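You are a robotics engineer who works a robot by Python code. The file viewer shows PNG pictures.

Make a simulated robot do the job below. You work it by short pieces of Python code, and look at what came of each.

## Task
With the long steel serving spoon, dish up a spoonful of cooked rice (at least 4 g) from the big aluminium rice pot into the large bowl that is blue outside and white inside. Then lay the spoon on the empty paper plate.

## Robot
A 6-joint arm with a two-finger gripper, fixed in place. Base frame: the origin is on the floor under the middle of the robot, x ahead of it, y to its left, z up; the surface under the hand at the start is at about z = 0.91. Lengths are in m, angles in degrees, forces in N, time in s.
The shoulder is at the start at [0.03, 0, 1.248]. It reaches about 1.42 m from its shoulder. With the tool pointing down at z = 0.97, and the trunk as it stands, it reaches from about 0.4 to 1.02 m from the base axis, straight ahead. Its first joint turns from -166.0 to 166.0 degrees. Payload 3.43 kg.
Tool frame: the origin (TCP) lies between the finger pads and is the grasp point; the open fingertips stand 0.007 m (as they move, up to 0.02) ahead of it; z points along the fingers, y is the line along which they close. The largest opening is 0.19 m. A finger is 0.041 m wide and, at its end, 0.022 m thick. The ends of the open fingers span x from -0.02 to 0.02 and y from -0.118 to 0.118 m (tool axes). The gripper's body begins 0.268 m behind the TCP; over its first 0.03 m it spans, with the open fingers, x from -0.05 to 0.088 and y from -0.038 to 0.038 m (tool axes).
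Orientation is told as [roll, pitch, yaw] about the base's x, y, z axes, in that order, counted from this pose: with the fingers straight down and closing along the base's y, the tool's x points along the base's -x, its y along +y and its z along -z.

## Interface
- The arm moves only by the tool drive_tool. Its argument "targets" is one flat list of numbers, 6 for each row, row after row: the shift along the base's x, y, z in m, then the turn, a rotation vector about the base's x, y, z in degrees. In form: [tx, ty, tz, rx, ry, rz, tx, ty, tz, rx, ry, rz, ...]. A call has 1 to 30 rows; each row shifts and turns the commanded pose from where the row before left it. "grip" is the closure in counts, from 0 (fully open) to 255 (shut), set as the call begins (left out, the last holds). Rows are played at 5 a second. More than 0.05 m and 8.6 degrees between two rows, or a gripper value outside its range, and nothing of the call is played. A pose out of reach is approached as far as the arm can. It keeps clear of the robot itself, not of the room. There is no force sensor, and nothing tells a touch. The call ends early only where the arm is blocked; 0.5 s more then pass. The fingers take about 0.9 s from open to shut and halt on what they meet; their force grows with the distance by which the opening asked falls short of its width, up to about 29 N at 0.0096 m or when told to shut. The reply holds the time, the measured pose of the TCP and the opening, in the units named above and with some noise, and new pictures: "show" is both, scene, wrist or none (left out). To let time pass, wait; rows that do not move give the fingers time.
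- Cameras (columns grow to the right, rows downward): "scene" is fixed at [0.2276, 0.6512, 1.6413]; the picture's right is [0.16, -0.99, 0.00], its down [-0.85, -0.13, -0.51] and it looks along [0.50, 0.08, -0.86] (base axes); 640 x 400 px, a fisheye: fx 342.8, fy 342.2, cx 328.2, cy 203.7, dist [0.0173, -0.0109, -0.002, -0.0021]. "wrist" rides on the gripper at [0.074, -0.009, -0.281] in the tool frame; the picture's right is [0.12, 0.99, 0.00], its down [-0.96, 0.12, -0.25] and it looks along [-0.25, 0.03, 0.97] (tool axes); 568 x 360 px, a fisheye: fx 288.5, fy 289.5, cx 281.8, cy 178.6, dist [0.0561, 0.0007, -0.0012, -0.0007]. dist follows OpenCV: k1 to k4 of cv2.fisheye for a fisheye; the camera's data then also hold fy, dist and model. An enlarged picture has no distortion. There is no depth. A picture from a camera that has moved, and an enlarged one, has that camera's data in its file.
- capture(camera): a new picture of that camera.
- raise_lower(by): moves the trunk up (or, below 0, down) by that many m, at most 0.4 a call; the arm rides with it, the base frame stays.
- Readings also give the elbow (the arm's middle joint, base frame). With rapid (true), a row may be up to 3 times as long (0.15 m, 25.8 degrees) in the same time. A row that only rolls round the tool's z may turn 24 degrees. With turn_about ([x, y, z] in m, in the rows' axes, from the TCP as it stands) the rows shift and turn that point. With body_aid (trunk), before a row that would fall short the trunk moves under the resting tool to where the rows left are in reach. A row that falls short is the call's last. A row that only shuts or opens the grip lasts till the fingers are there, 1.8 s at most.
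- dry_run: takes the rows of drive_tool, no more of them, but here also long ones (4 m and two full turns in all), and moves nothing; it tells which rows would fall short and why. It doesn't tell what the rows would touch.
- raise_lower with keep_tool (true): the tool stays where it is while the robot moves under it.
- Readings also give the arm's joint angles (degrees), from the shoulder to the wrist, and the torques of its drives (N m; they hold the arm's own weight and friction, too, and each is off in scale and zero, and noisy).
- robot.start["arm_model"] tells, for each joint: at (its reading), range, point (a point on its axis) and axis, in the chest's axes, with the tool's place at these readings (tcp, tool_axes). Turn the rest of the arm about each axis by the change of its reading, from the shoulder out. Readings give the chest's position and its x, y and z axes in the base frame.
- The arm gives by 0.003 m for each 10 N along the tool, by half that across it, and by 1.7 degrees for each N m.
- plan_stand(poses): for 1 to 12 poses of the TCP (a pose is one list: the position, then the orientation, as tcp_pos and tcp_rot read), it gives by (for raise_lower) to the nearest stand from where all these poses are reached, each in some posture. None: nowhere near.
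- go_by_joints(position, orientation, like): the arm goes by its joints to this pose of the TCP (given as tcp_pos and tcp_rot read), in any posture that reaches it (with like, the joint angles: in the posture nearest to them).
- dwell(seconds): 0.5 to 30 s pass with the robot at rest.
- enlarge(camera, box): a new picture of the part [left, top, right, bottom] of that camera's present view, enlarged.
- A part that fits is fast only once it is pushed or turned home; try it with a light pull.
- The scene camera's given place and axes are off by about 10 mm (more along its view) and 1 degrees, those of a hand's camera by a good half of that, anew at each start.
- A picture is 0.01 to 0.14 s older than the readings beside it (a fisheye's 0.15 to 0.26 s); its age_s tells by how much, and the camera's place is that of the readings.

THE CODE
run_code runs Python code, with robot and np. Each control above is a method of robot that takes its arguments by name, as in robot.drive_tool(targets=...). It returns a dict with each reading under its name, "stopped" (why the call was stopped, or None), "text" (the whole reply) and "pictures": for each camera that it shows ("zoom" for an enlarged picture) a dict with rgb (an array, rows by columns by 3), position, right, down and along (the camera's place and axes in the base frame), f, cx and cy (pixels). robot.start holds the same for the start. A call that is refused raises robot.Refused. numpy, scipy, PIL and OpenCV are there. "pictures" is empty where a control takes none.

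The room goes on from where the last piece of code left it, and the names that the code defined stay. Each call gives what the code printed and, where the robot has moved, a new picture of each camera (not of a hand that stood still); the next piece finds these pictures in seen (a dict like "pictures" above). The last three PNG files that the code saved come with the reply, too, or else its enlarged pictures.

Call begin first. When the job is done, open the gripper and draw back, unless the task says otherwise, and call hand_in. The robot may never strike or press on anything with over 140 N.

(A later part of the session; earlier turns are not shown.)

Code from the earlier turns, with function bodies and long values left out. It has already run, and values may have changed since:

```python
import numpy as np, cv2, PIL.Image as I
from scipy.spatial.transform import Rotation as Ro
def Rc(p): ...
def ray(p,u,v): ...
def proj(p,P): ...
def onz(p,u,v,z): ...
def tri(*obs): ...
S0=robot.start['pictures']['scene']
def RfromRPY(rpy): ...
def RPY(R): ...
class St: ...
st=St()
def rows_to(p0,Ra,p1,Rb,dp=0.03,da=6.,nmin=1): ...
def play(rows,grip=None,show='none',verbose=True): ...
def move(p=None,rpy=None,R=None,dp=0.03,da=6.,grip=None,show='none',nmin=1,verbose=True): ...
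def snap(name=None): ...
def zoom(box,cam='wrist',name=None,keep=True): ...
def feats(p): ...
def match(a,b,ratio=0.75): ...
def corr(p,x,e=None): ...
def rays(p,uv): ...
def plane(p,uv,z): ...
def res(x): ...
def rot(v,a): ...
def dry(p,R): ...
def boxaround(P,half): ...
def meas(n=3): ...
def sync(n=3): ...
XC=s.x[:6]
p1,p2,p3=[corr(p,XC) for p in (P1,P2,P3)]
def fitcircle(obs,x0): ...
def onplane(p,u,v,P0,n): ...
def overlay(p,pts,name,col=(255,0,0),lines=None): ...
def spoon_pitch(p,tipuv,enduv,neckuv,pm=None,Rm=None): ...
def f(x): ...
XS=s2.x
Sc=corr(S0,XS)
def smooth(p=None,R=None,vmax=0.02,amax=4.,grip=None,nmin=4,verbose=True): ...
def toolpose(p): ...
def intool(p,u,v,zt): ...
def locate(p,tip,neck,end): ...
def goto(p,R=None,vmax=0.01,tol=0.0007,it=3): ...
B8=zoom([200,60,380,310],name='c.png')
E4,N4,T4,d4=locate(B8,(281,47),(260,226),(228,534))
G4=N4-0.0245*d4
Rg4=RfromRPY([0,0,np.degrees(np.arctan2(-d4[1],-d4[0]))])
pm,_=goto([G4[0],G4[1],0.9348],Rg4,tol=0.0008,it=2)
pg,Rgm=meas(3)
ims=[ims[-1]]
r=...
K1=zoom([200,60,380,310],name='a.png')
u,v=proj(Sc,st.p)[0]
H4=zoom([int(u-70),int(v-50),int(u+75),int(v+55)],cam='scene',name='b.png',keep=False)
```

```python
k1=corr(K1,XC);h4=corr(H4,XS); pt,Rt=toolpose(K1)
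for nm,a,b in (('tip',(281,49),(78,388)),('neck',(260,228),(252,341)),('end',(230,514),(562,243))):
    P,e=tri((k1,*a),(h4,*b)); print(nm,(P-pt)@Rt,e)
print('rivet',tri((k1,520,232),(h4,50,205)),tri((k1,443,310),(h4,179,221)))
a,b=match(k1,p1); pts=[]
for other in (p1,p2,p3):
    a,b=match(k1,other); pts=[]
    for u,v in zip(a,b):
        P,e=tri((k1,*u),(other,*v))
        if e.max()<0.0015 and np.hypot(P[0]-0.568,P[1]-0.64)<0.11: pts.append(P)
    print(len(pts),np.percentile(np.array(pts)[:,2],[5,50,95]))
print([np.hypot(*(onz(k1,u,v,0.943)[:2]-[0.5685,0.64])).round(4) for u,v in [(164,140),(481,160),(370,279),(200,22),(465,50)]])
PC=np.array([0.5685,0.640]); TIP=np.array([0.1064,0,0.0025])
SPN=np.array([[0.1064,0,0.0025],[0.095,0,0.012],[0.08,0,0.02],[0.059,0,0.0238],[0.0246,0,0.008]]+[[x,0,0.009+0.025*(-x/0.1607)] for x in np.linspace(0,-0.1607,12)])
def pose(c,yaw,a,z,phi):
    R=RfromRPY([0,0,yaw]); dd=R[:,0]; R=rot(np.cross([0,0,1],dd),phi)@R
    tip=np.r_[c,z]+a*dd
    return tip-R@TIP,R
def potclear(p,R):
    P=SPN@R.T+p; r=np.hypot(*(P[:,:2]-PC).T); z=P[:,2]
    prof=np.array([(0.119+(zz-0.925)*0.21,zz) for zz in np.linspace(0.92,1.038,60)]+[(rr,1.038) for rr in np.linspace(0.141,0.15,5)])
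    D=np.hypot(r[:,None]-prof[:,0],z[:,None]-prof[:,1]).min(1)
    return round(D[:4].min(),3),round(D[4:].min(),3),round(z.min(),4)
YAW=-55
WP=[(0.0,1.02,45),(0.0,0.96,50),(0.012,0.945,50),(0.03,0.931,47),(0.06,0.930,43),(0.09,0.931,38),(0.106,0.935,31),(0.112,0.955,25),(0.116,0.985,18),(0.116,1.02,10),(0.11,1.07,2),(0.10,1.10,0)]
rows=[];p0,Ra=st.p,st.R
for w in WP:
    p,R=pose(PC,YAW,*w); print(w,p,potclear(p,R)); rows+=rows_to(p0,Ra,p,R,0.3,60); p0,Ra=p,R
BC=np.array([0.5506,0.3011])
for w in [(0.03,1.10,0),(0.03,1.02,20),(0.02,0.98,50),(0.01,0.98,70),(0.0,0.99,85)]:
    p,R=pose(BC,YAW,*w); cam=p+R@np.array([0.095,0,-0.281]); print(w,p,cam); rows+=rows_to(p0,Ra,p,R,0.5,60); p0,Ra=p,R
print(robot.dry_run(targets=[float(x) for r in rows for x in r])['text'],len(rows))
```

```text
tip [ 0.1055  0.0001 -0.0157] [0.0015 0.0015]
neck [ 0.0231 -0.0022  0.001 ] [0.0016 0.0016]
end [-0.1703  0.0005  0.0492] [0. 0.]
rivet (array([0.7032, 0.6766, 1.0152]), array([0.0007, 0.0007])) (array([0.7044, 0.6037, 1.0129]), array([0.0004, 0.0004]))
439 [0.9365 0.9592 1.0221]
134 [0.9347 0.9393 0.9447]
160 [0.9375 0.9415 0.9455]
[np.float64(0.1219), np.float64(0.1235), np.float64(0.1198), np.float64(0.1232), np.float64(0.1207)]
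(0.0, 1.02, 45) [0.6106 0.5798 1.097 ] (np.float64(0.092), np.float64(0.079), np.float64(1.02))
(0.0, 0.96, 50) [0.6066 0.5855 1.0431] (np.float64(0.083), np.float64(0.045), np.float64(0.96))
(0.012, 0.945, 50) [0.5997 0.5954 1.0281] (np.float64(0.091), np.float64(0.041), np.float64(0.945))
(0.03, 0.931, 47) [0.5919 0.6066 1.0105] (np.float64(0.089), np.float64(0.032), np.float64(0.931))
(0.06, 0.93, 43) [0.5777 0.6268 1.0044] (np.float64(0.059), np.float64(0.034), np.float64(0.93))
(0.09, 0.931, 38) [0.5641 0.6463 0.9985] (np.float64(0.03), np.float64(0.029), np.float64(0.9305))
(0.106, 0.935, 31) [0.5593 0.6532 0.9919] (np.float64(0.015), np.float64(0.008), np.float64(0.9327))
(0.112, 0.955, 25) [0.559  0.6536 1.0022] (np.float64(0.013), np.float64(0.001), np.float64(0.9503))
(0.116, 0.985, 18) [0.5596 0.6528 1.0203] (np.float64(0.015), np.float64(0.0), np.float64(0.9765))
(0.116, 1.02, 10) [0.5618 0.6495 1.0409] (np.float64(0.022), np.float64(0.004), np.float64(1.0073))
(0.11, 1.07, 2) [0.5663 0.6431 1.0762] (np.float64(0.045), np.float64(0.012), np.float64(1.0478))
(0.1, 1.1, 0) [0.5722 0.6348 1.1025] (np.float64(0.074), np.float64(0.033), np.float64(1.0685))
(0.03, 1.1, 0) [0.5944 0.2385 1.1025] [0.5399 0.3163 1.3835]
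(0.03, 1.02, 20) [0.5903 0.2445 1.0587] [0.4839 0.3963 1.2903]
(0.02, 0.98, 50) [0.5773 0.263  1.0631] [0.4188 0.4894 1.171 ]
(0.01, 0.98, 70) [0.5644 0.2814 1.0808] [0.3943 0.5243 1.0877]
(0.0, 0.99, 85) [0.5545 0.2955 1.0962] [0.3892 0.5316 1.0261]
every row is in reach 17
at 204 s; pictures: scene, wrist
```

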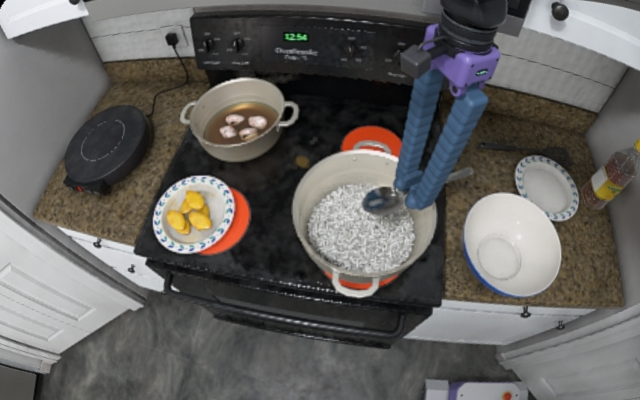

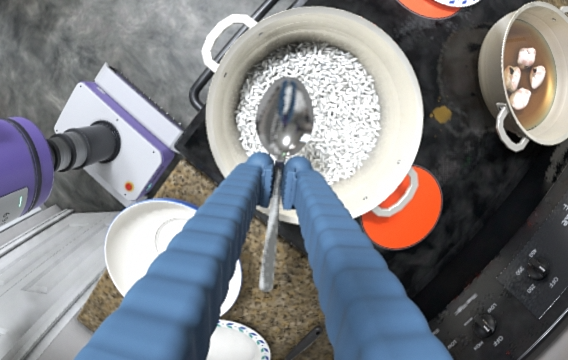

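```python
for z,a in ((0.935,0.106),(0.945,0.11),(0.96,0.113),(0.98,0.116),(1.0,0.118),(1.02,0.118),(1.04,0.118),(1.06,0.115),(1.08,0.11)):
    ph=next(ph for ph in range(45,-6,-1) if potclear(*pose(PC,YAW,a,z,ph))[1]<0.011 or ph==-5)+1; print(z,a,ph,potclear(*pose(PC,YAW,a,z,ph)))
def path(c,yaw,w0,wps,step=0.004,astep=2.0,ease=True):
    W=np.array([w0]+list(wps),float); seg=np.maximum(np.hypot(*np.diff(W[:,:2],axis=0).T)/step,np.abs(np.diff(W[:,2]))/astep); cum=np.r_[0,np.cumsum(seg)]
    n=int(np.ceil(cum[-1]))+2; v=np.ones(n); 
    if ease and n>4: v[0]=v[-1]=0.3; v[1]=v[-2]=0.7
    t=np.cumsum(v)/v.sum()*cum[-1]; rows=[]; p0,Ra=st.p,st.R
    for tt in t:
        p,R=pose(c,yaw,*[np.interp(tt,cum,W[:,k]) for k in range(3)])
        rows.append(list(p-p0)+list(Ro.from_matrix(R@Ra.T).as_rotvec(degrees=True))); p0,Ra=p,R
    return rows
def tipnow(c=PC):
    pm,Rm=meas(2); t=pm+Rm@TIP; dd=RfromRPY([0,0,YAW])[:,0]
    print('tip a,lat,z',((t[:2]-c)@dd[:2]).round(4),((t[:2]-c)@np.array([-dd[1],dd[0]])).round(4),t[2].round(4),'phi',np.degrees(np.arcsin(-Rm[2,0])).round(1),'open',st.last['opening'],'tq',st.last['joint torques'])
    return pm,Rm
p,R=pose(PC,YAW,0.0,1.05,45); smooth(p,R,vmax=0.015,amax=4); sync(2)
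p,R=pose(PC,YAW,0.0,1.04,45); smooth(p,R)
w=(0.0,0.962,50); play(path(PC,YAW,(0.0,1.04,45),[w],step=0.008)); tipnow()
K2=zoom([200,60,380,310],name='a.png')
```

```text
0.935 0.106 32 (np.float64(0.015), np.float64(0.012), np.float64(0.933))
0.945 0.11 30 (np.float64(0.013), np.float64(0.014), np.float64(0.9425))
0.96 0.113 26 (np.float64(0.013), np.float64(0.011), np.float64(0.9558))
0.98 0.116 22 (np.float64(0.014), np.float64(0.013), np.float64(0.9737))
1.0 0.118 18 (np.float64(0.016), np.float64(0.015), np.float64(0.9915))
1.02 0.118 13 (np.float64(0.021), np.float64(0.011), np.float64(1.0089))
1.04 0.118 9 (np.float64(0.023), np.float64(0.013), np.float64(1.0264))
1.06 0.115 5 (np.float64(0.034), np.float64(0.014), np.float64(1.0429))
1.08 0.11 0 (np.float64(0.052), np.float64(0.013), np.float64(1.0485))
cmd [0.6106 0.5798 1.127 ] [  0. -45. -55.] meas [0.6105, 0.5784, 1.1273] [0.8, -45.0, -55.4] open 0.0083 q [-63.4, 55.5, 0.0, 55.2, -38.7, 93.3, 124.8]
sync [0.6102 0.5783 1.1274] [  0.8 -45.  -55.4]
cmd [0.6106 0.5798 1.117 ] [  0. -45. -55.] meas [0.6111, 0.5801, 1.1155] [-0.4, -45.2, -54.7] open 0.0083 q [-63.3, 56.8, 0.0, 54.2, -38.6, 93.7, 124.4]
cmd [0.6066 0.5855 1.0451] [  0. -50. -55.] meas [0.6075, 0.587, 1.0433] [-0.2, -50.0, -55.0] open 0.0083 q [-65.1, 63.1, 0.0, 53.5, -41.6, 93.2, 129.2]
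tip a,lat,z 0.0008 -0.0016 0.9605 phi 49.9 open 0.0083 tq [0.43, -62.32, 0.66, -13.35, -1.33, 1.2, 0.02]
at 215 s; pictures: scene, wrist, a.png
```

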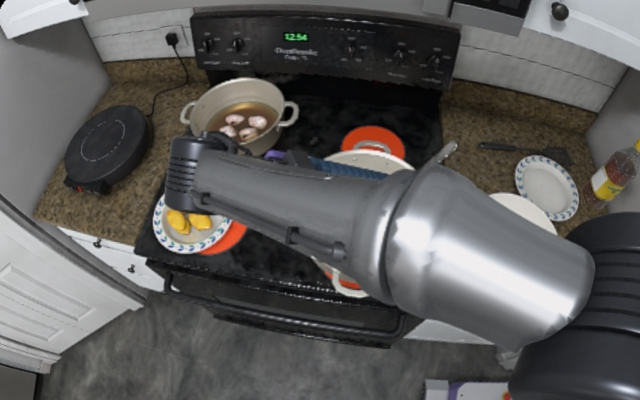

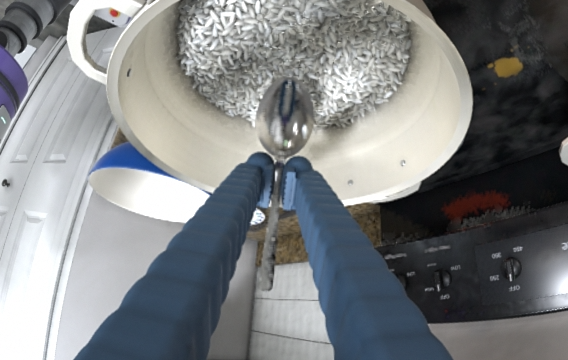

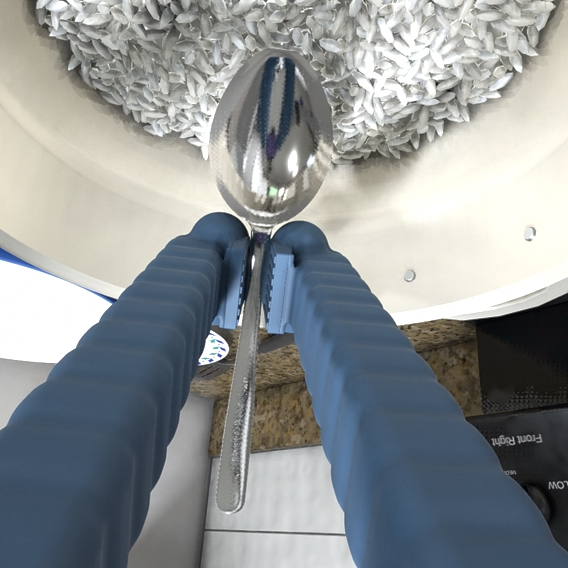

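```python
w1=(0.026,0.934,48); play(path(PC,YAW,w,[(0.012,0.947,50),w1],step=0.003)); w=w1; tipnow()
K3=zoom([200,20,380,310],name='a.png')
K3b=zoom([225,40,345,170],name='b.png')
```

```text
cmd [0.5934 0.6045 1.0147] [  0. -48. -55.] meas [0.5939, 0.6063, 1.0138] [-0.6, -48.0, -54.8] open 0.0083 q [-65.7, 65.4, 0.0, 51.0, -39.6, 92.7, 129.4]
tip a,lat,z 0.0272 -0.0008 0.9331 phi 48.0 open 0.0083 tq [0.02, -62.55, 0.92, -13.49, -1.02, 0.99, -0.02]
at 220 s; pictures: scene, wrist, a.png, b.png
```

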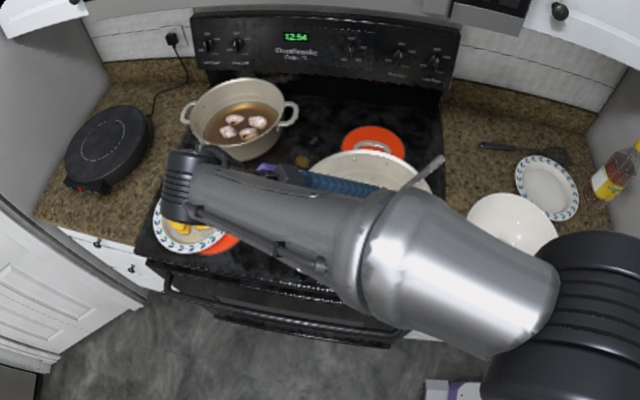

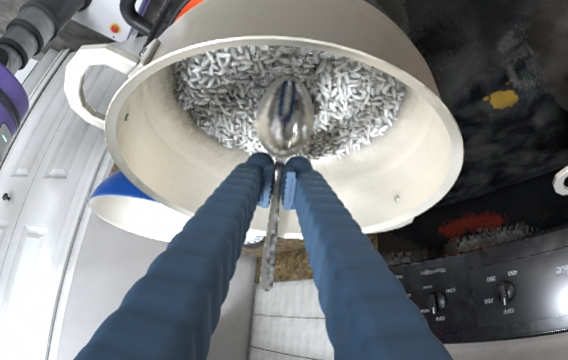

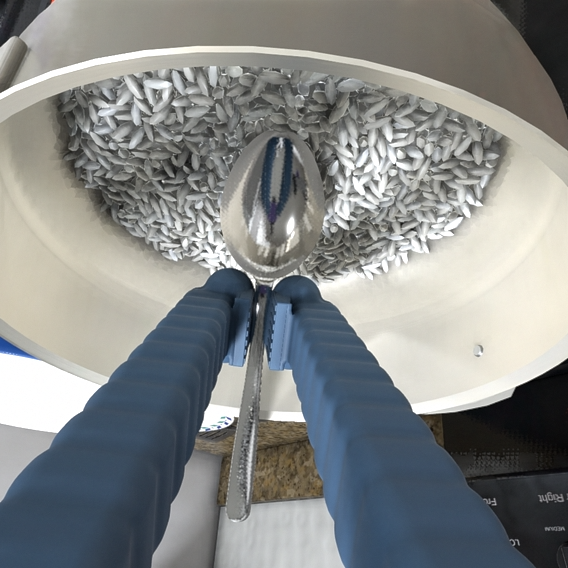

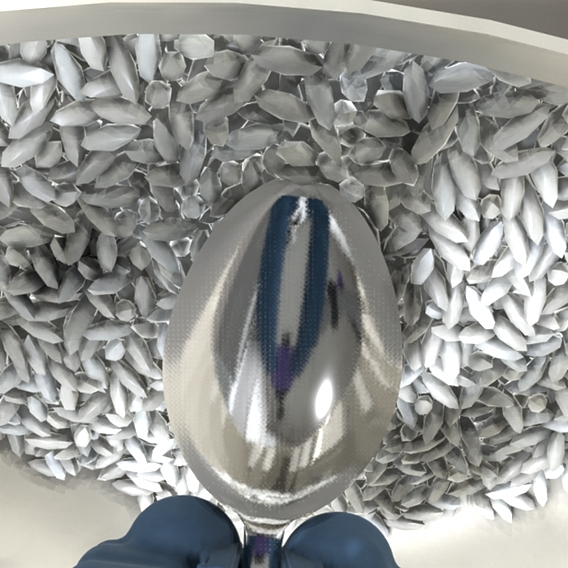

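```python
def tray(p,u,v):
    pt,Rt=toolpose(p); o,r=ray(corr(p,XC),u,v); return (o-pt)@Rt,r@Rt
def endfit(p,u,v,L=0.1871,Nt=np.array([0.0246,0,0.0056])):
    o,r=tray(p,u,v); b=(o-Nt)@r; c=(o-Nt)@(o-Nt)-L*L; t=-b+np.sqrt(b*b-c); P=o+t*r
    return P,np.degrees(np.arctan2(P[2]-Nt[2],Nt[0]-P[0]))
print(endfit(K1,229.5,529.5),endfit(K1,230,514),endfit(K3,238,522))
print('neck',intool(K1,260,228,0.0056),'tip',intool(K1,281,49,0.0025))
k2,k3,k3b=[corr(p,XC) for p in (K2,K3,K3b)]
Sx=corr(seen['scene'],XS); pt,Rt=toolpose(K3)
H5=zoom([400,135,470,205],cam='scene',name='a.png',keep=False); h5=corr(H5,XS)
print(proj(h5,[pt+Rt@np.array([-0.1607,0,0.032]),pt+Rt@np.array([-0.1703,0,0.049])]))
a,b=match(k3,k2,0.8); pts=[]
for u,v in zip(a,b):
    P,e=tri((k3,*u),(k2,*v))
    if e.max()<0.001 and np.hypot(P[0]-0.568,P[1]-0.64)<0.11 and P[2]<0.97: pts.append(P)
print(len(pts),np.percentile(np.array(pts)[:,2],[5,25,50,75,95]))
print([np.hypot(*(onz(k3,u,v,0.942)[:2]-PC)).round(4) for u,v in [(75,170),(150,250),(430,250),(495,180)]])
print([np.hypot(*(onz(k3,u,v,1.0376)[:2]-[0.5699,0.6396])).round(4) for u,v in [(270,47),(100,65),(450,85),(130,405),(450,412)]])
```

```text
(array([-0.1616,  0.0006,  0.0232]), np.float64(5.410596169986027)) (array([-0.16  ,  0.0002,  0.0353]), np.float64(9.150513751535666)) (array([-0.16  ,  0.0002,  0.0359]), np.float64(9.308019991929703))
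neck [ 0.0236 -0.0012  0.0056] tip [ 0.1063 -0.0006  0.0025]
[[371.0772 218.5442]
 [423.2208 204.3972]]
31 [0.9309 0.9356 0.9377 0.941  0.9451]
[np.float64(0.1173), np.float64(0.1207), np.float64(0.1209), np.float64(0.1214)]
[np.float64(0.1458), np.float64(0.144), np.float64(0.1461), np.float64(0.1769), np.float64(0.1621)]
at 222 s; pictures: a.png
```

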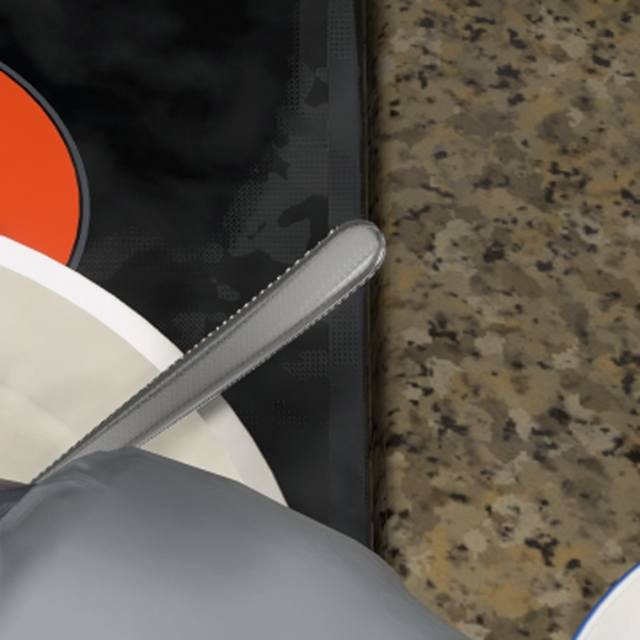

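```python
TIP=np.array([0.1063,0,0.0012]); SPN[0]=TIP; SPN[5:,2]+=np.linspace(0,0.003,12)
w1=(0.046,0.9285,47); play(path(PC,YAW,(0.026,0.935,48),[(0.034,0.930,48),w1],step=0.0025)); w=w1; tipnow()
K4=zoom([200,20,380,310],name='a.png')
K4b=zoom([225,40,345,170],name='b.png')
```

```text
cmd [0.5832 0.619  1.0071] [  0. -47. -55.] meas [0.5828, 0.6195, 1.0062] [0.0, -47.0, -55.2] open 0.0083 q [-66.4, 66.3, 0.0, 49.1, -38.6, 93.0, 129.7]
tip a,lat,z 0.0469 -0.0 0.9276 phi 46.9 open 0.0083 tq [0.09, -63.66, 0.91, -13.46, -1.0, 0.88, 0.0]
at 229 s; pictures: scene, wrist, a.png, b.png
```

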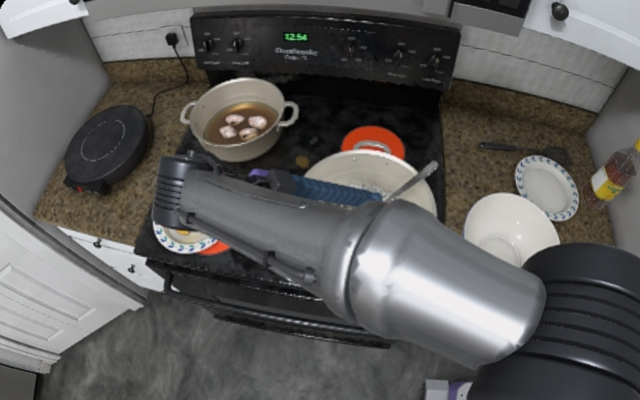

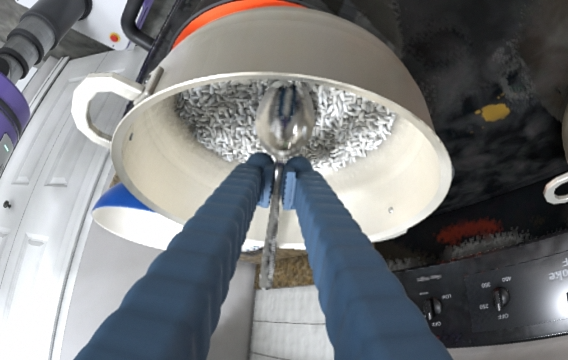

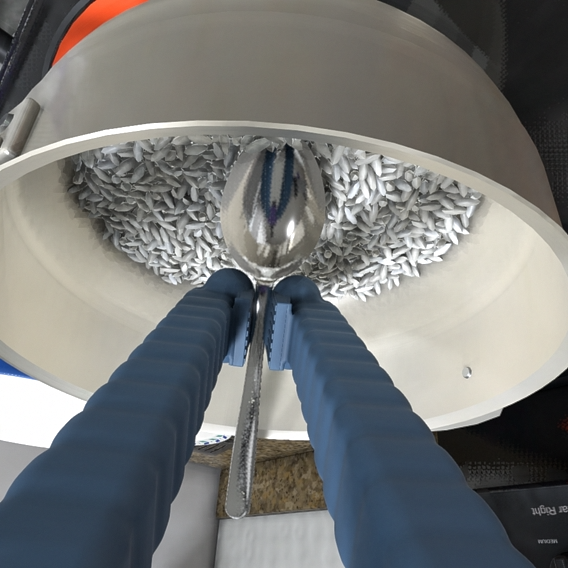

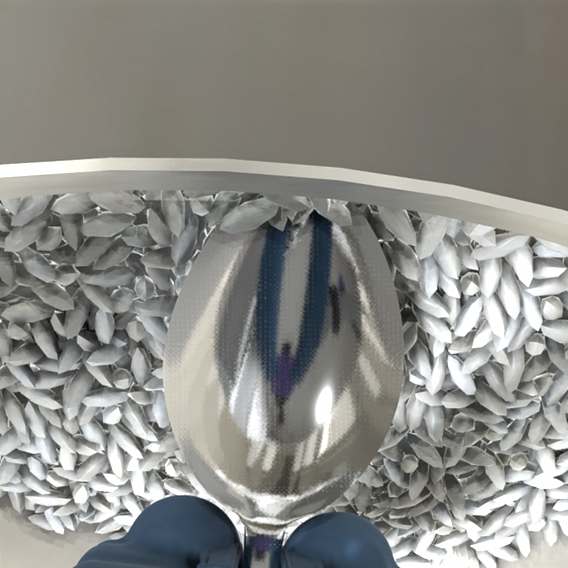

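```python
print(endfit(K4,236,519))
w1=(0.078,0.9292,42); play(path(PC,YAW,w,[w1],step=0.003)); w=w1; tipnow()
K5=zoom([200,20,380,310],name='a.png')
K5b=zoom([225,40,345,170],name='b.png')
```

```text
(array([-0.1595, -0.0014,  0.0383]), np.float64(10.080870356614092))
cmd [0.5686 0.6398 1.0012] [  0. -42. -55.] meas [0.5693, 0.6411, 1.0019] [-0.1, -42.1, -55.0] open 0.0083 q [-66.4, 65.4, 0.0, 48.6, -34.9, 91.1, 128.8]
tip a,lat,z 0.0785 -0.0015 0.9299 phi 42.1 open 0.0083 tq [0.15, -63.39, 0.57, -14.37, -1.03, 0.88, 0.01]
at 236 s; pictures: scene, wrist, a.png, b.png
```

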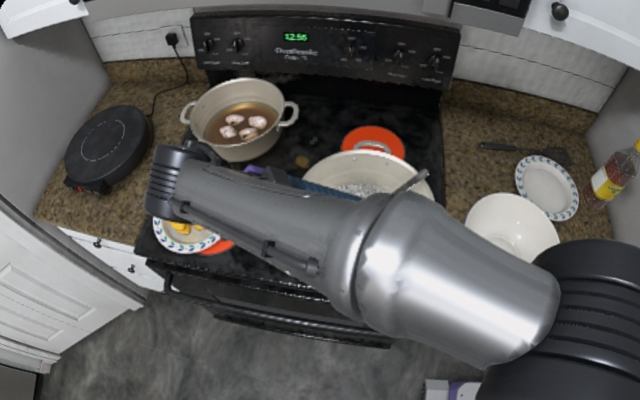

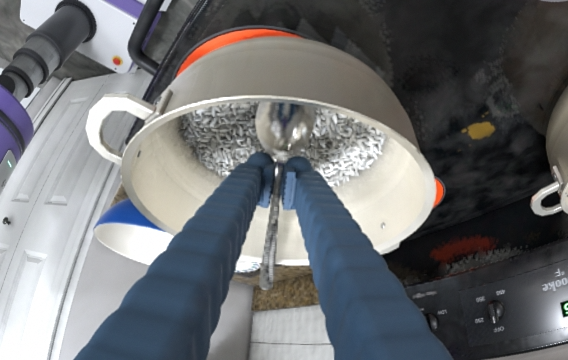

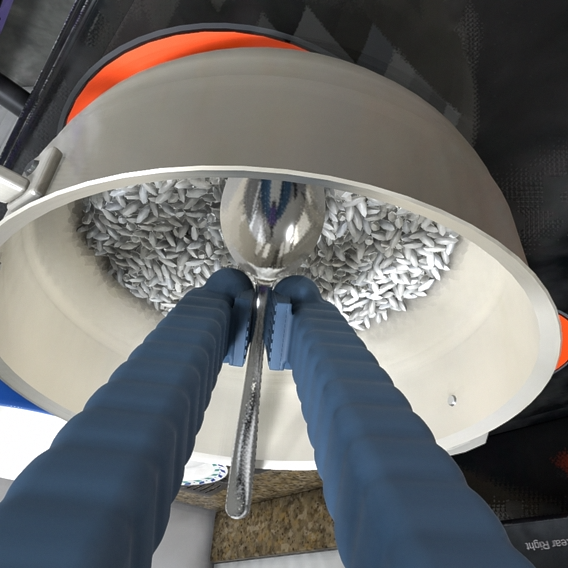

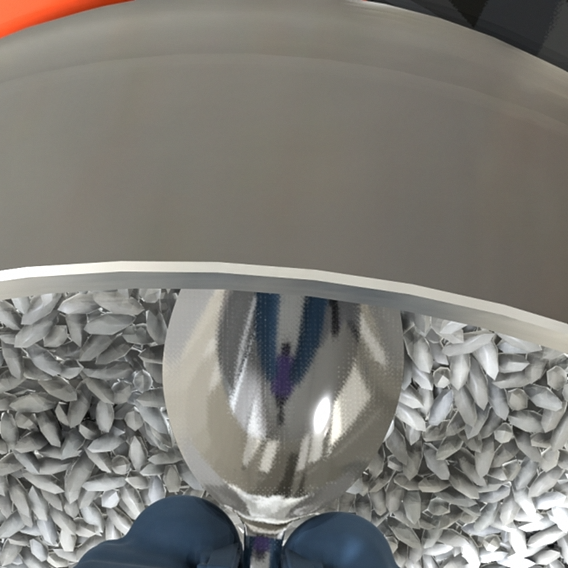

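```python
SPN[5:,2]+=np.linspace(0,0.003,12)
wps=[(0.098,0.930,37),(0.108,0.9325,33)]
wl=[(0.113,0.945,30),(0.116,0.96,26.5),(0.119,0.98,22),(0.120,1.0,18),(0.118,1.02,14),(0.112,1.045,9.5),(0.095,1.075,4),(0.07,1.095,1)]
print([potclear(*pose(PC,YAW,*x)) for x in wps+wl])
play(path(PC,YAW,w,wps,step=0.003,astep=1.2)); w=wps[-1]; tipnow()
K6=zoom([200,20,380,310],name='a.png')
play(path(PC,YAW,w,wl[:5],step=0.004,astep=1.2)); w=wl[4]; tipnow()
K7=zoom([200,20,380,310],name='b.png')
K7b=zoom([225,50,345,170],name='c.png')
```

```text
[(np.float64(0.022), np.float64(0.022), np.float64(0.9282)), (np.float64(0.012), np.float64(0.008), np.float64(0.9296)), (np.float64(0.01), np.float64(0.008), np.float64(0.9413)), (np.float64(0.01), np.float64(0.006), np.float64(0.9549)), (np.float64(0.011), np.float64(0.006), np.float64(0.9724)), (np.float64(0.014), np.float64(0.008), np.float64(0.9902)), (np.float64(0.021), np.float64(0.009), np.float64(1.0081)), (np.float64(0.03), np.float64(0.013), np.float64(1.0305)), (np.float64(0.059), np.float64(0.021), np.float64(1.0549)), (np.float64(0.091), np.float64(0.031), np.float64(1.0609))]
cmd [0.5573 0.656  0.9914] [ -0. -33. -55.] meas [0.5579, 0.6578, 0.9897] [-0.1, -33.1, -54.9] open 0.0083 q [-64.8, 61.5, 0.0, 53.4, -28.6, 83.9, 127.6]
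tip a,lat,z 0.1089 -0.0014 0.9309 phi 33.1 open 0.0083 tq [-0.13, -62.61, 0.89, -13.86, -0.78, 0.65, 0.01]
cmd [0.5598 0.6524 1.0469] [  0. -14. -55.] meas [0.5599, 0.6525, 1.0461] [0.1, -14.2, -54.9] open 0.0083 q [-57.5, 49.4, 0.0, 64.6, -13.9, 71.9, 117.4]
tip a,lat,z 0.1179 0.0003 1.0191 phi 14.2 open 0.0083 tq [0.33, -56.9, 0.87, -14.45, -0.34, 0.36, 0.11]
at 249 s; pictures: scene, wrist, a.png, b.png, c.png
```

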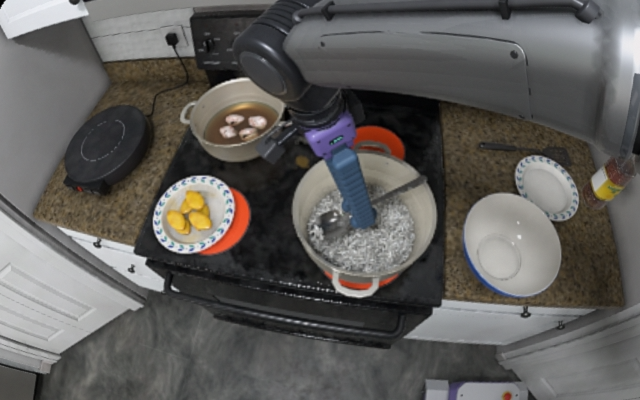

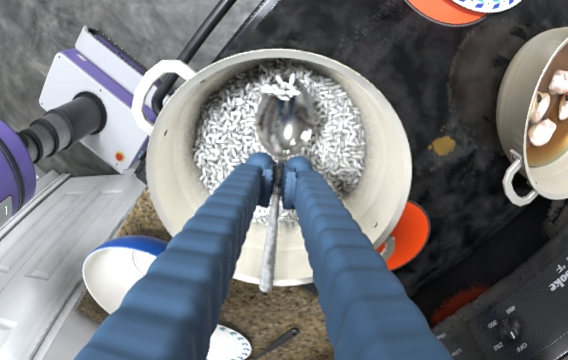

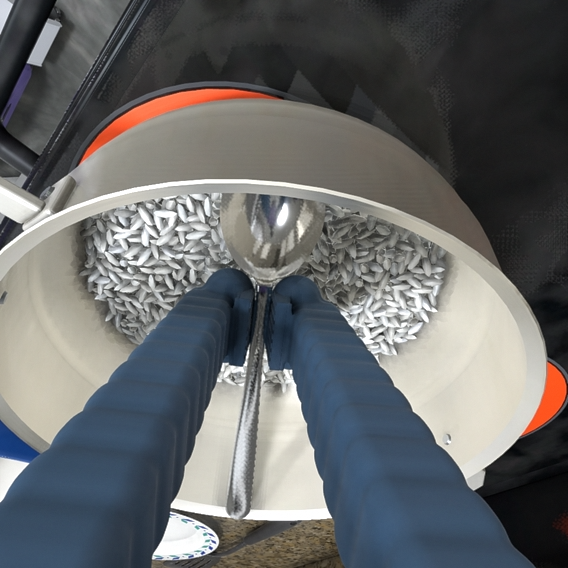

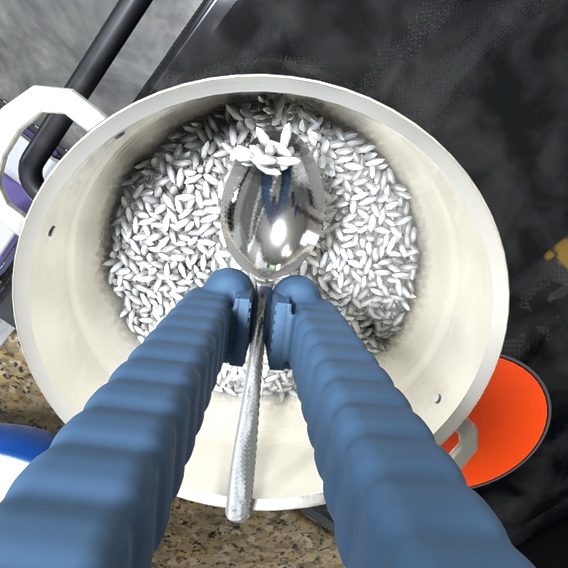

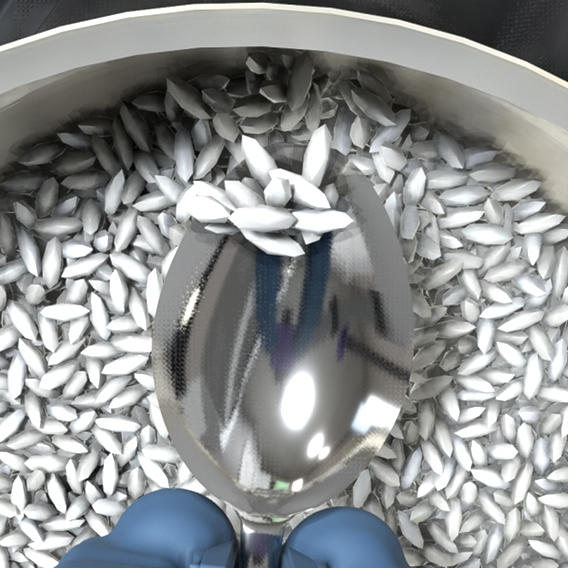

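```python
play(path(PC,YAW,w,wl[5:],step=0.005,astep=1.5)); w=wl[-1]
PC2=np.array([0.545,0.64])
p,R=pose(PC2,-90,0.06,1.13,0); smooth(p,R,vmax=0.012,amax=4)
ims=[]; w=(0.06,1.13,0)
for w1 in [(0.06,1.16,-12),(0.06,1.19,-22),(0.06,1.215,-30)]:
    p,R=pose(PC2,-90,*w1); print(potclear(p,R),'wrist',p-0.415*R[:,2])
    play(path(PC2,-90,w,[w1],step=0.008,astep=2.5)); w=w1; robot.dwell(seconds=0.5)
    ims.append(zoom([235,60,335,170]))
I.fromarray(np.hstack([p['rgb'] for p in ims])).save('a.png')
```

```text
cmd [0.5893 0.6103 1.0981] [  0.  -1. -55.] meas [0.5894, 0.6111, 1.0977] [0.0, -1.5, -54.9] open 0.0083 q [-48.2, 42.2, 0.0, 70.7, -1.5, 67.4, 103.7]
cmd [0.545  0.5937 1.1312] [  0.   0. -90.] meas [0.5442, 0.5951, 1.1314] [0.0, -0.2, -90.1] open 0.0083 q [-49.2, 36.5, 0.0, 77.1, -0.1, 66.5, 139.3]
(np.float64(0.137), np.float64(0.044), np.float64(1.0665)) wrist [0.545  0.5095 1.545 ]
cmd [0.545  0.5958 1.1391] [ -0.  12. -90.] meas [0.5452, 0.5954, 1.1381] [0.0, 11.7, -90.1] open 0.0083 q [-44.9, 30.5, 0.0, 88.7, 10.2, 52.9, 129.3]
(np.float64(0.155), np.float64(0.027), np.float64(1.054)) wrist [0.545  0.4455 1.5361]
cmd [0.545  0.601  1.1513] [ -0.  22. -90.] meas [0.5467, 0.6013, 1.1509] [-0.4, 21.7, -90.2] open 0.0083 q [-40.9, 27.0, 0.0, 96.1, 23.5, 45.0, 116.0]
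(np.float64(0.169), np.float64(0.011), np.float64(1.0479)) wrist [0.545  0.3998 1.5223]
cmd [0.545  0.6073 1.1629] [ -0.  30. -90.] meas [0.5437, 0.6077, 1.1628] [-0.4, 29.6, -89.8] open 0.0083 q [-37.9, 25.2, 0.0, 101.3, 37.2, 40.8, 101.8]
at 264 s; pictures: scene, wrist, a.png
```

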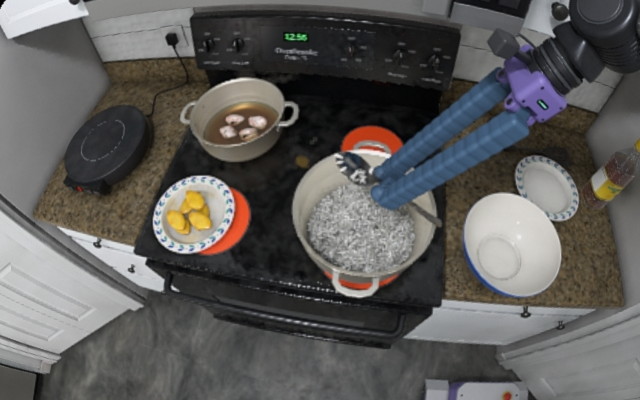

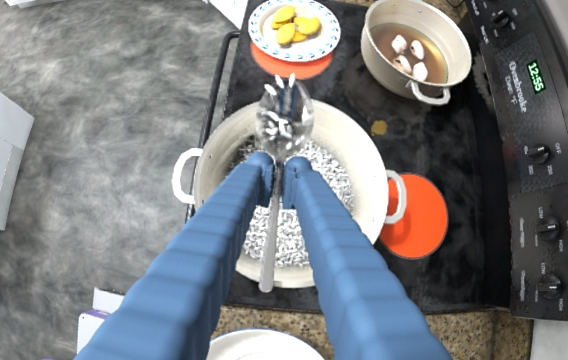

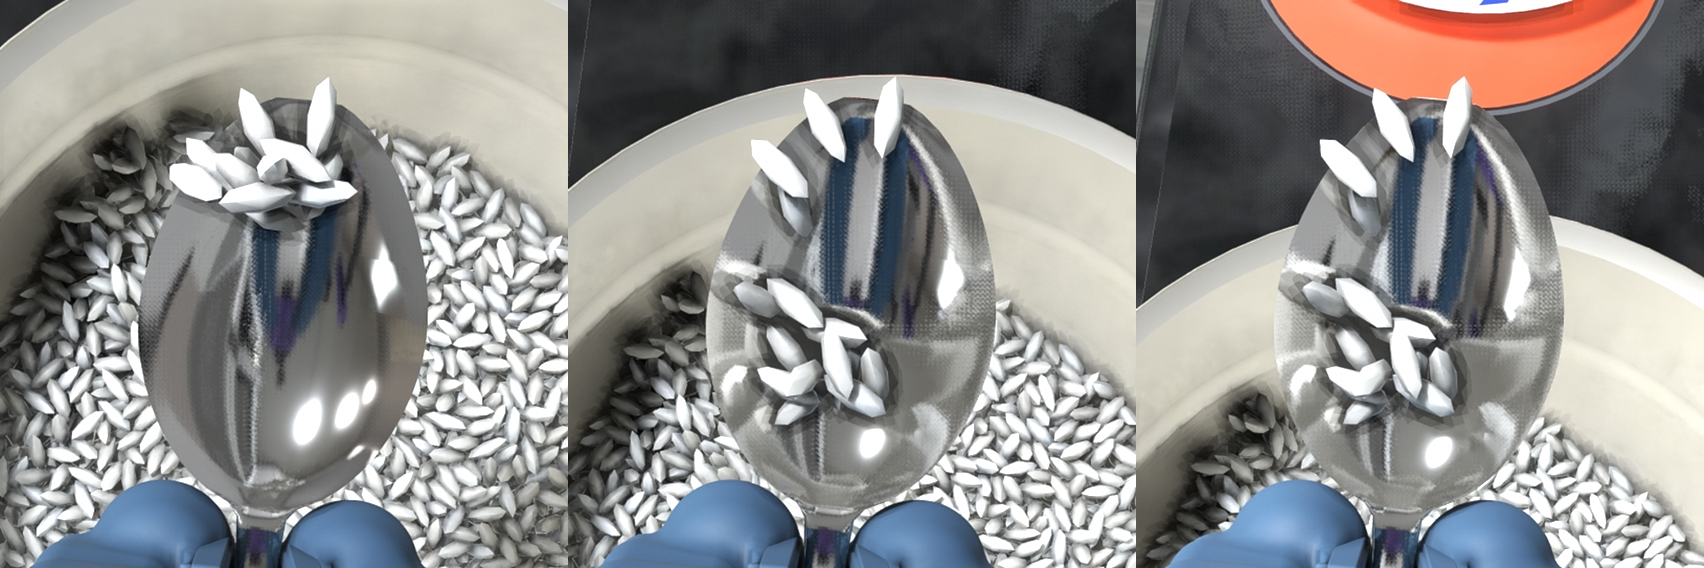

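```python
FING=np.array([[x,s*(y0+(0.035 if y0>0.01 else 0.02)*(-z)/0.27),z] for z in np.linspace(0,-0.27,28) for x in (-0.021,0.021) for y0 in (0.004,0.03) for s in (-1,1)]+[[x,y,z] for x in (-0.03,0.03) for y in (-0.016,0.016) for z in (0.009,0.02)])
SIDE=np.array([[x,s*y,0.003] for x,y in ((0.1,0.011),(0.09,0.019),(0.075,0.026),(0.06,0.0285)) for s in (-1,1)])
HND=np.array([[x,s*0.009,0.009+0.031*(-x/0.1607)] for x in np.linspace(0,-0.1607,33) for s in (-1,1)])
PROF=np.array([(0.118+(zz-0.925)*0.205,zz) for zz in np.linspace(0.92,1.038,80)]+[(rr,1.038) for rr in np.linspace(0.141,0.15,6)])
def clr(p,R):
    out=[]
    for S in (np.vstack([SPN[:4],SIDE]),HND,FING):
        P=S@R.T+p; r=np.hypot(*(P[:,:2]-PC).T); z=P[:,2]
        out.append(np.hypot(r[:,None]-PROF[:,0],z[:,None]-PROF[:,1]).min())
    return np.array(out)
def dvec(yaw): return RfromRPY([0,0,yaw])[:2,0]
YT=-48; Q=PC+0.09*dvec(YT)
def stroke(gam,L=0.13,end=0.0,zt=0.9292,zend=0.940):
    yaw=YT+gam
    return yaw,[(-L-0.012,0.975,62),(-L-0.008,0.948,62),(-L+0.008,zt,60),(-L+0.06,zt,54),(end-0.022,zt+0.001,49),(end,zend,48),(end+0.002,0.975,50)]
def check(c,yaw,wps):
    W=np.array(wps); out=[]
    for i in range(len(W)-1):
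        for t in np.linspace(0,1,5): out.append(clr(*pose(c,yaw,*(W[i]*(1-t)+W[i+1]*t))))
    return np.min(out,0)
rows=[];p0,Ra=st.p,st.R
for p,R in [pose(PC2,-90,0.06,1.13,0),pose(PC,YT,0.04,1.10,20)]:
    rows+=rows_to(p0,Ra,p,R,0.5,90); p0,Ra=p,R
for gam in (0,-18,18,32):
    yaw,wps=stroke(gam,0.13 if abs(gam)<20 else 0.12); print(gam,check(Q,yaw,wps))
    for x in (wps[0],wps[2],wps[5]):
        p,R=pose(Q,yaw,*x); rows+=rows_to(p0,Ra,p,R,0.5,90); p0,Ra=p,R
    print('  wrist',p-0.415*R[:,2],'cam',p+R@np.array([0.095,0,-0.281]))
print(robot.dry_run(targets=[float(x) for r in rows for x in r])['text'],len(rows))
```

```text
0 [0.0304 0.0234 0.0205]
  wrist [0.3489 0.8839 1.2975] cam [0.373  0.8571 1.1372]
-18 [0.0299 0.0162 0.0109]
  wrist [0.4114 0.9245 1.2975] cam [0.4261 0.8916 1.1372]
18 [0.0299 0.0162 0.0109]
  wrist [0.302  0.826  1.2975] cam [0.3332 0.808  1.1372]
32 [0.0234 0.0112 0.0051]
  wrist [0.2793 0.7725 1.2975] cam [0.314  0.7626 1.1372]
every row is in reach 14
at 264 s; pictures: scene, wrist
```

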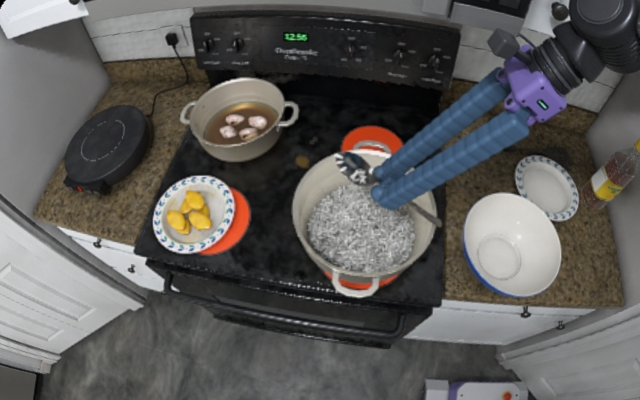

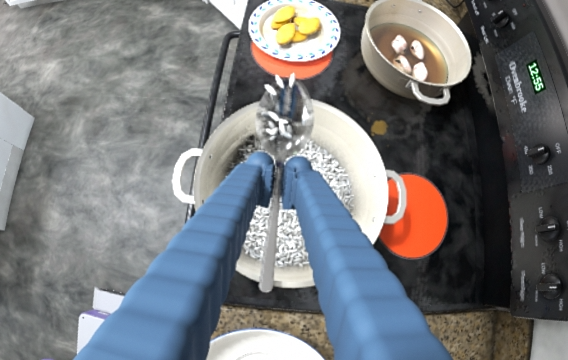

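```python
play(path(PC2,-90,w,[(0.06,1.19,-15),(0.06,1.14,0)],step=0.008,astep=3),verbose=False)
smooth(*pose(PC,YT,0.04,1.11,5),vmax=0.012,amax=4,verbose=False); sync(2)
smooth(*pose(PC,YT,0.04,1.10,10),verbose=False)
play(path(PC,YT,(0.04,1.10,10),[(0.02,1.04,30),(0.0,1.0,50)],step=0.008,astep=3),verbose=False)
def gripcheck(name=None):
    p=zoom([235,250,305,320],keep=False); return p
def tipat(c,yaw):
    pm,Rm=meas(2); t=pm+Rm@TIP; dd=dvec(yaw)
    print('  tip a,lat,z',((t[:2]-c)@dd).round(4),((t[:2]-c)@np.array([-dd[1],dd[0]])).round(4),t[2].round(4),'phi',np.degrees(np.arcsin(-Rm[2,0])).round(1),'open',st.last['opening'])
    return pm,Rm
def dostroke(gam,**kw):
    yaw,wps=stroke(gam,**kw); c=check(Q,yaw,wps); print(gam,c); assert c.min()>0.009
    smooth(*pose(Q,yaw,*wps[0]),vmax=0.012,amax=3,verbose=False)
    play(path(Q,yaw,wps[0],wps[1:2],step=0.006),verbose=False)
    pm,Rm=tipat(Q,yaw); st.p,st.R=pm,Rm
    play(path(Q,yaw,wps[1],wps[2:5],step=0.005),verbose=False); tipat(Q,yaw)
    play(path(Q,yaw,wps[4],wps[5:],step=0.005),verbose=False)
    return zoom([200,20,380,310])
K8=dostroke(0); I.fromarray(K8['rgb']).save('a.png')
```

```text
sync [0.6149 0.5931 1.1202] [ -0.   -5.1 -47.9]
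0 [0.0304 0.0234 0.0205]
  tip a,lat,z -0.1371 0.002 0.9475 phi 62.1 open 0.0083
  tip a,lat,z -0.0229 -0.0001 0.9297 phi 49.1 open 0.0083
at 292 s; pictures: scene, wrist, a.png
```

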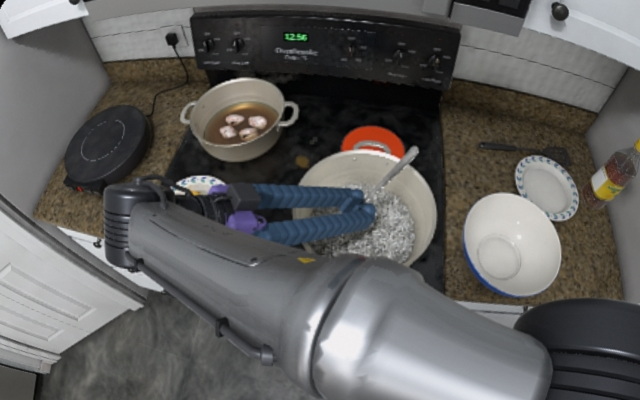

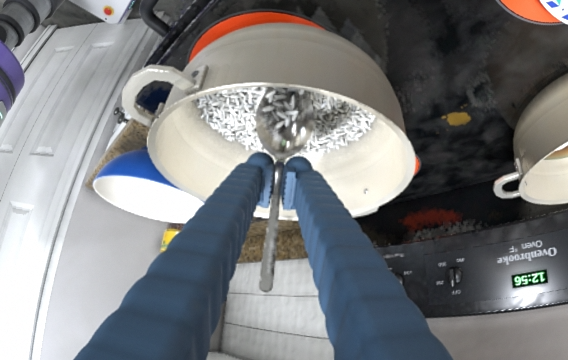

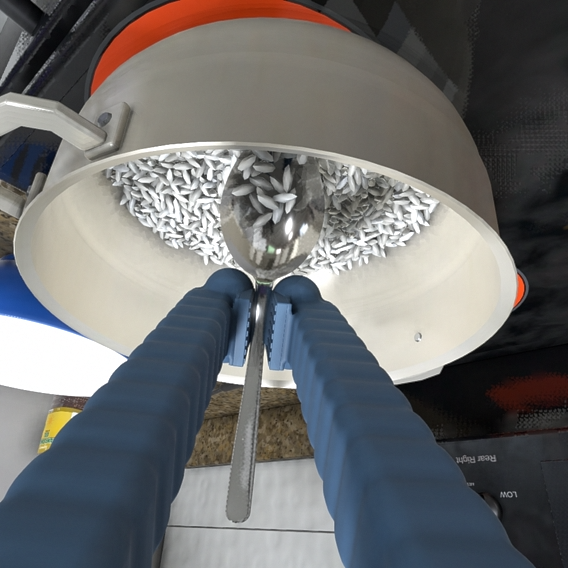

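```python
w=(0.092,0.975,50)
wl=[(0.095,1.0,36),(0.095,1.03,22),(0.085,1.06,12),(0.06,1.10,0),(0.03,1.12,-4)]
print(check(PC,YT,[w]+wl))
play(path(PC,YT,w,wl,step=0.006,astep=2),verbose=False); w=wl[-1]; tipat(PC,YT)
K9=zoom([235,60,335,170],name='a.png')
K9b=zoom([170,0,400,230],name='b.png')
zoom([280,140,450,300],cam='scene',name='c.png',keep=False);
```

```text
[0.0355 0.0336 0.0634]
STOPPED time: 300.4
tcp_pos: [0.5888, 0.5976, 1.1054]
tcp_rot: [-0.8, 2.0, -47.3]
opening: 0.0083
joint angles: [-45.9, 41.0, 0.0, 71.8, 2.2, 67.8, 92.5]
joint torques: [1.74, -52.19, 1.0, -14.98, -0.02, 0.16, 0.03]
elbow: [0.3156, 0.294, 1.6479]
joints allow a turn about the tool's z of: [80.0, -260.0]
trunk travel left (down, up): [-0.225, 0.215]
chest position: [0.0018, 0.0017, 1.2461]
chest axes: [[1.0, -0.0009, -0.0007], [0.0009, 1.0, -0.0002], [0.0007, 0.0002, 1.0]]
stopped in row 4: the arm was blocked; the commanded pose is now the measured one
Traceback (most recent call last):
  File "code38", line 5, in <module>
    play(path(PC,YT,w,wl,step=0.006,astep=2),verbose=False); w=wl[-1]; tipat(PC,YT)
    ~~~~^^^^^^^^^^^^^^^^^^^^^^^^^^^^^^^^^^^^^^^^^^^^^^^^^^^
  File "code3", line 22, in play
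    print('STOPPED',r['text']); st.p=np.array(r['tcp_pos']); st.R=RfromRPY(r['tcp_rot']); raise RuntimeError('stopped')
                                                                                          ^^^^^^^^^^^^^^^^^^^^^^^^^^^^^
RuntimeError: stopped
at 300 s; pictures: scene, wrist
```

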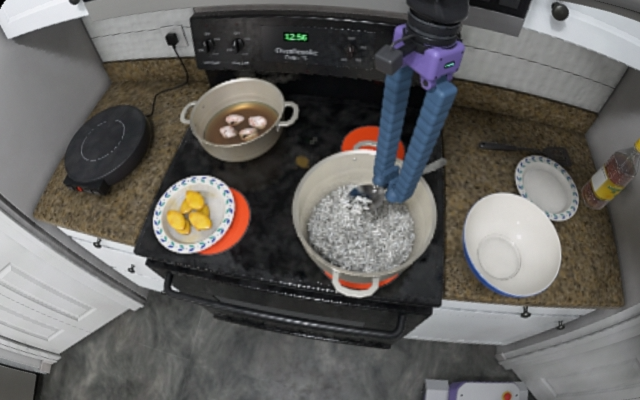

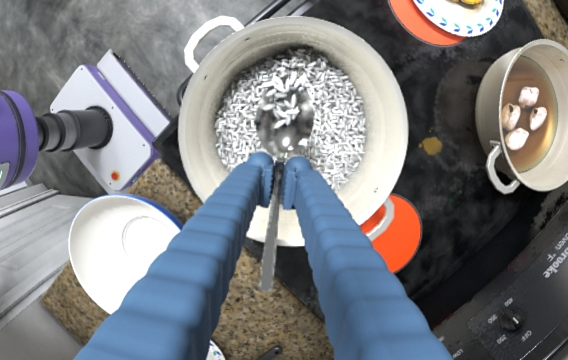

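```python
print('wrist at stop',st.p-0.415*st.R[:,2])
sync(2)
smooth(st.p+np.array([-0.045,0.02,0.0]),RfromRPY([0,0,YT]),vmax=0.008,amax=1)
print(st.last['joint torques'])
K9=zoom([235,60,335,170],name='a.png')
M1=zoom([400,0,600,90],cam='scene',name='b.png',keep=False)
sc=robot.capture(camera='scene')['pictures']['scene']
I.fromarray(np.vstack([S0['rgb'][:70,180:640],sc['rgb'][:70,180:640]])).resize((1380,420),I.LANCZOS).save('c.png')
```

```text
wrist at stop [0.6029 0.5909 1.5201]
sync [0.5893 0.598  1.105 ] [ -0.9   2.  -47.5]
cmd [0.5443 0.618  1.105 ] [  0.   0. -48.] meas [0.5435, 0.6189, 1.1052] [-0.1, 0.0, -47.8] open 0.0083 q [-50.3, 39.1, 0.0, 75.7, 0.0, 65.3, 98.1]
[0.12, -50.7, 0.82, -14.78, 0.09, 0.17, 0.09]
at 304 s; pictures: scene, wrist, a.png, b.png, c.png
```

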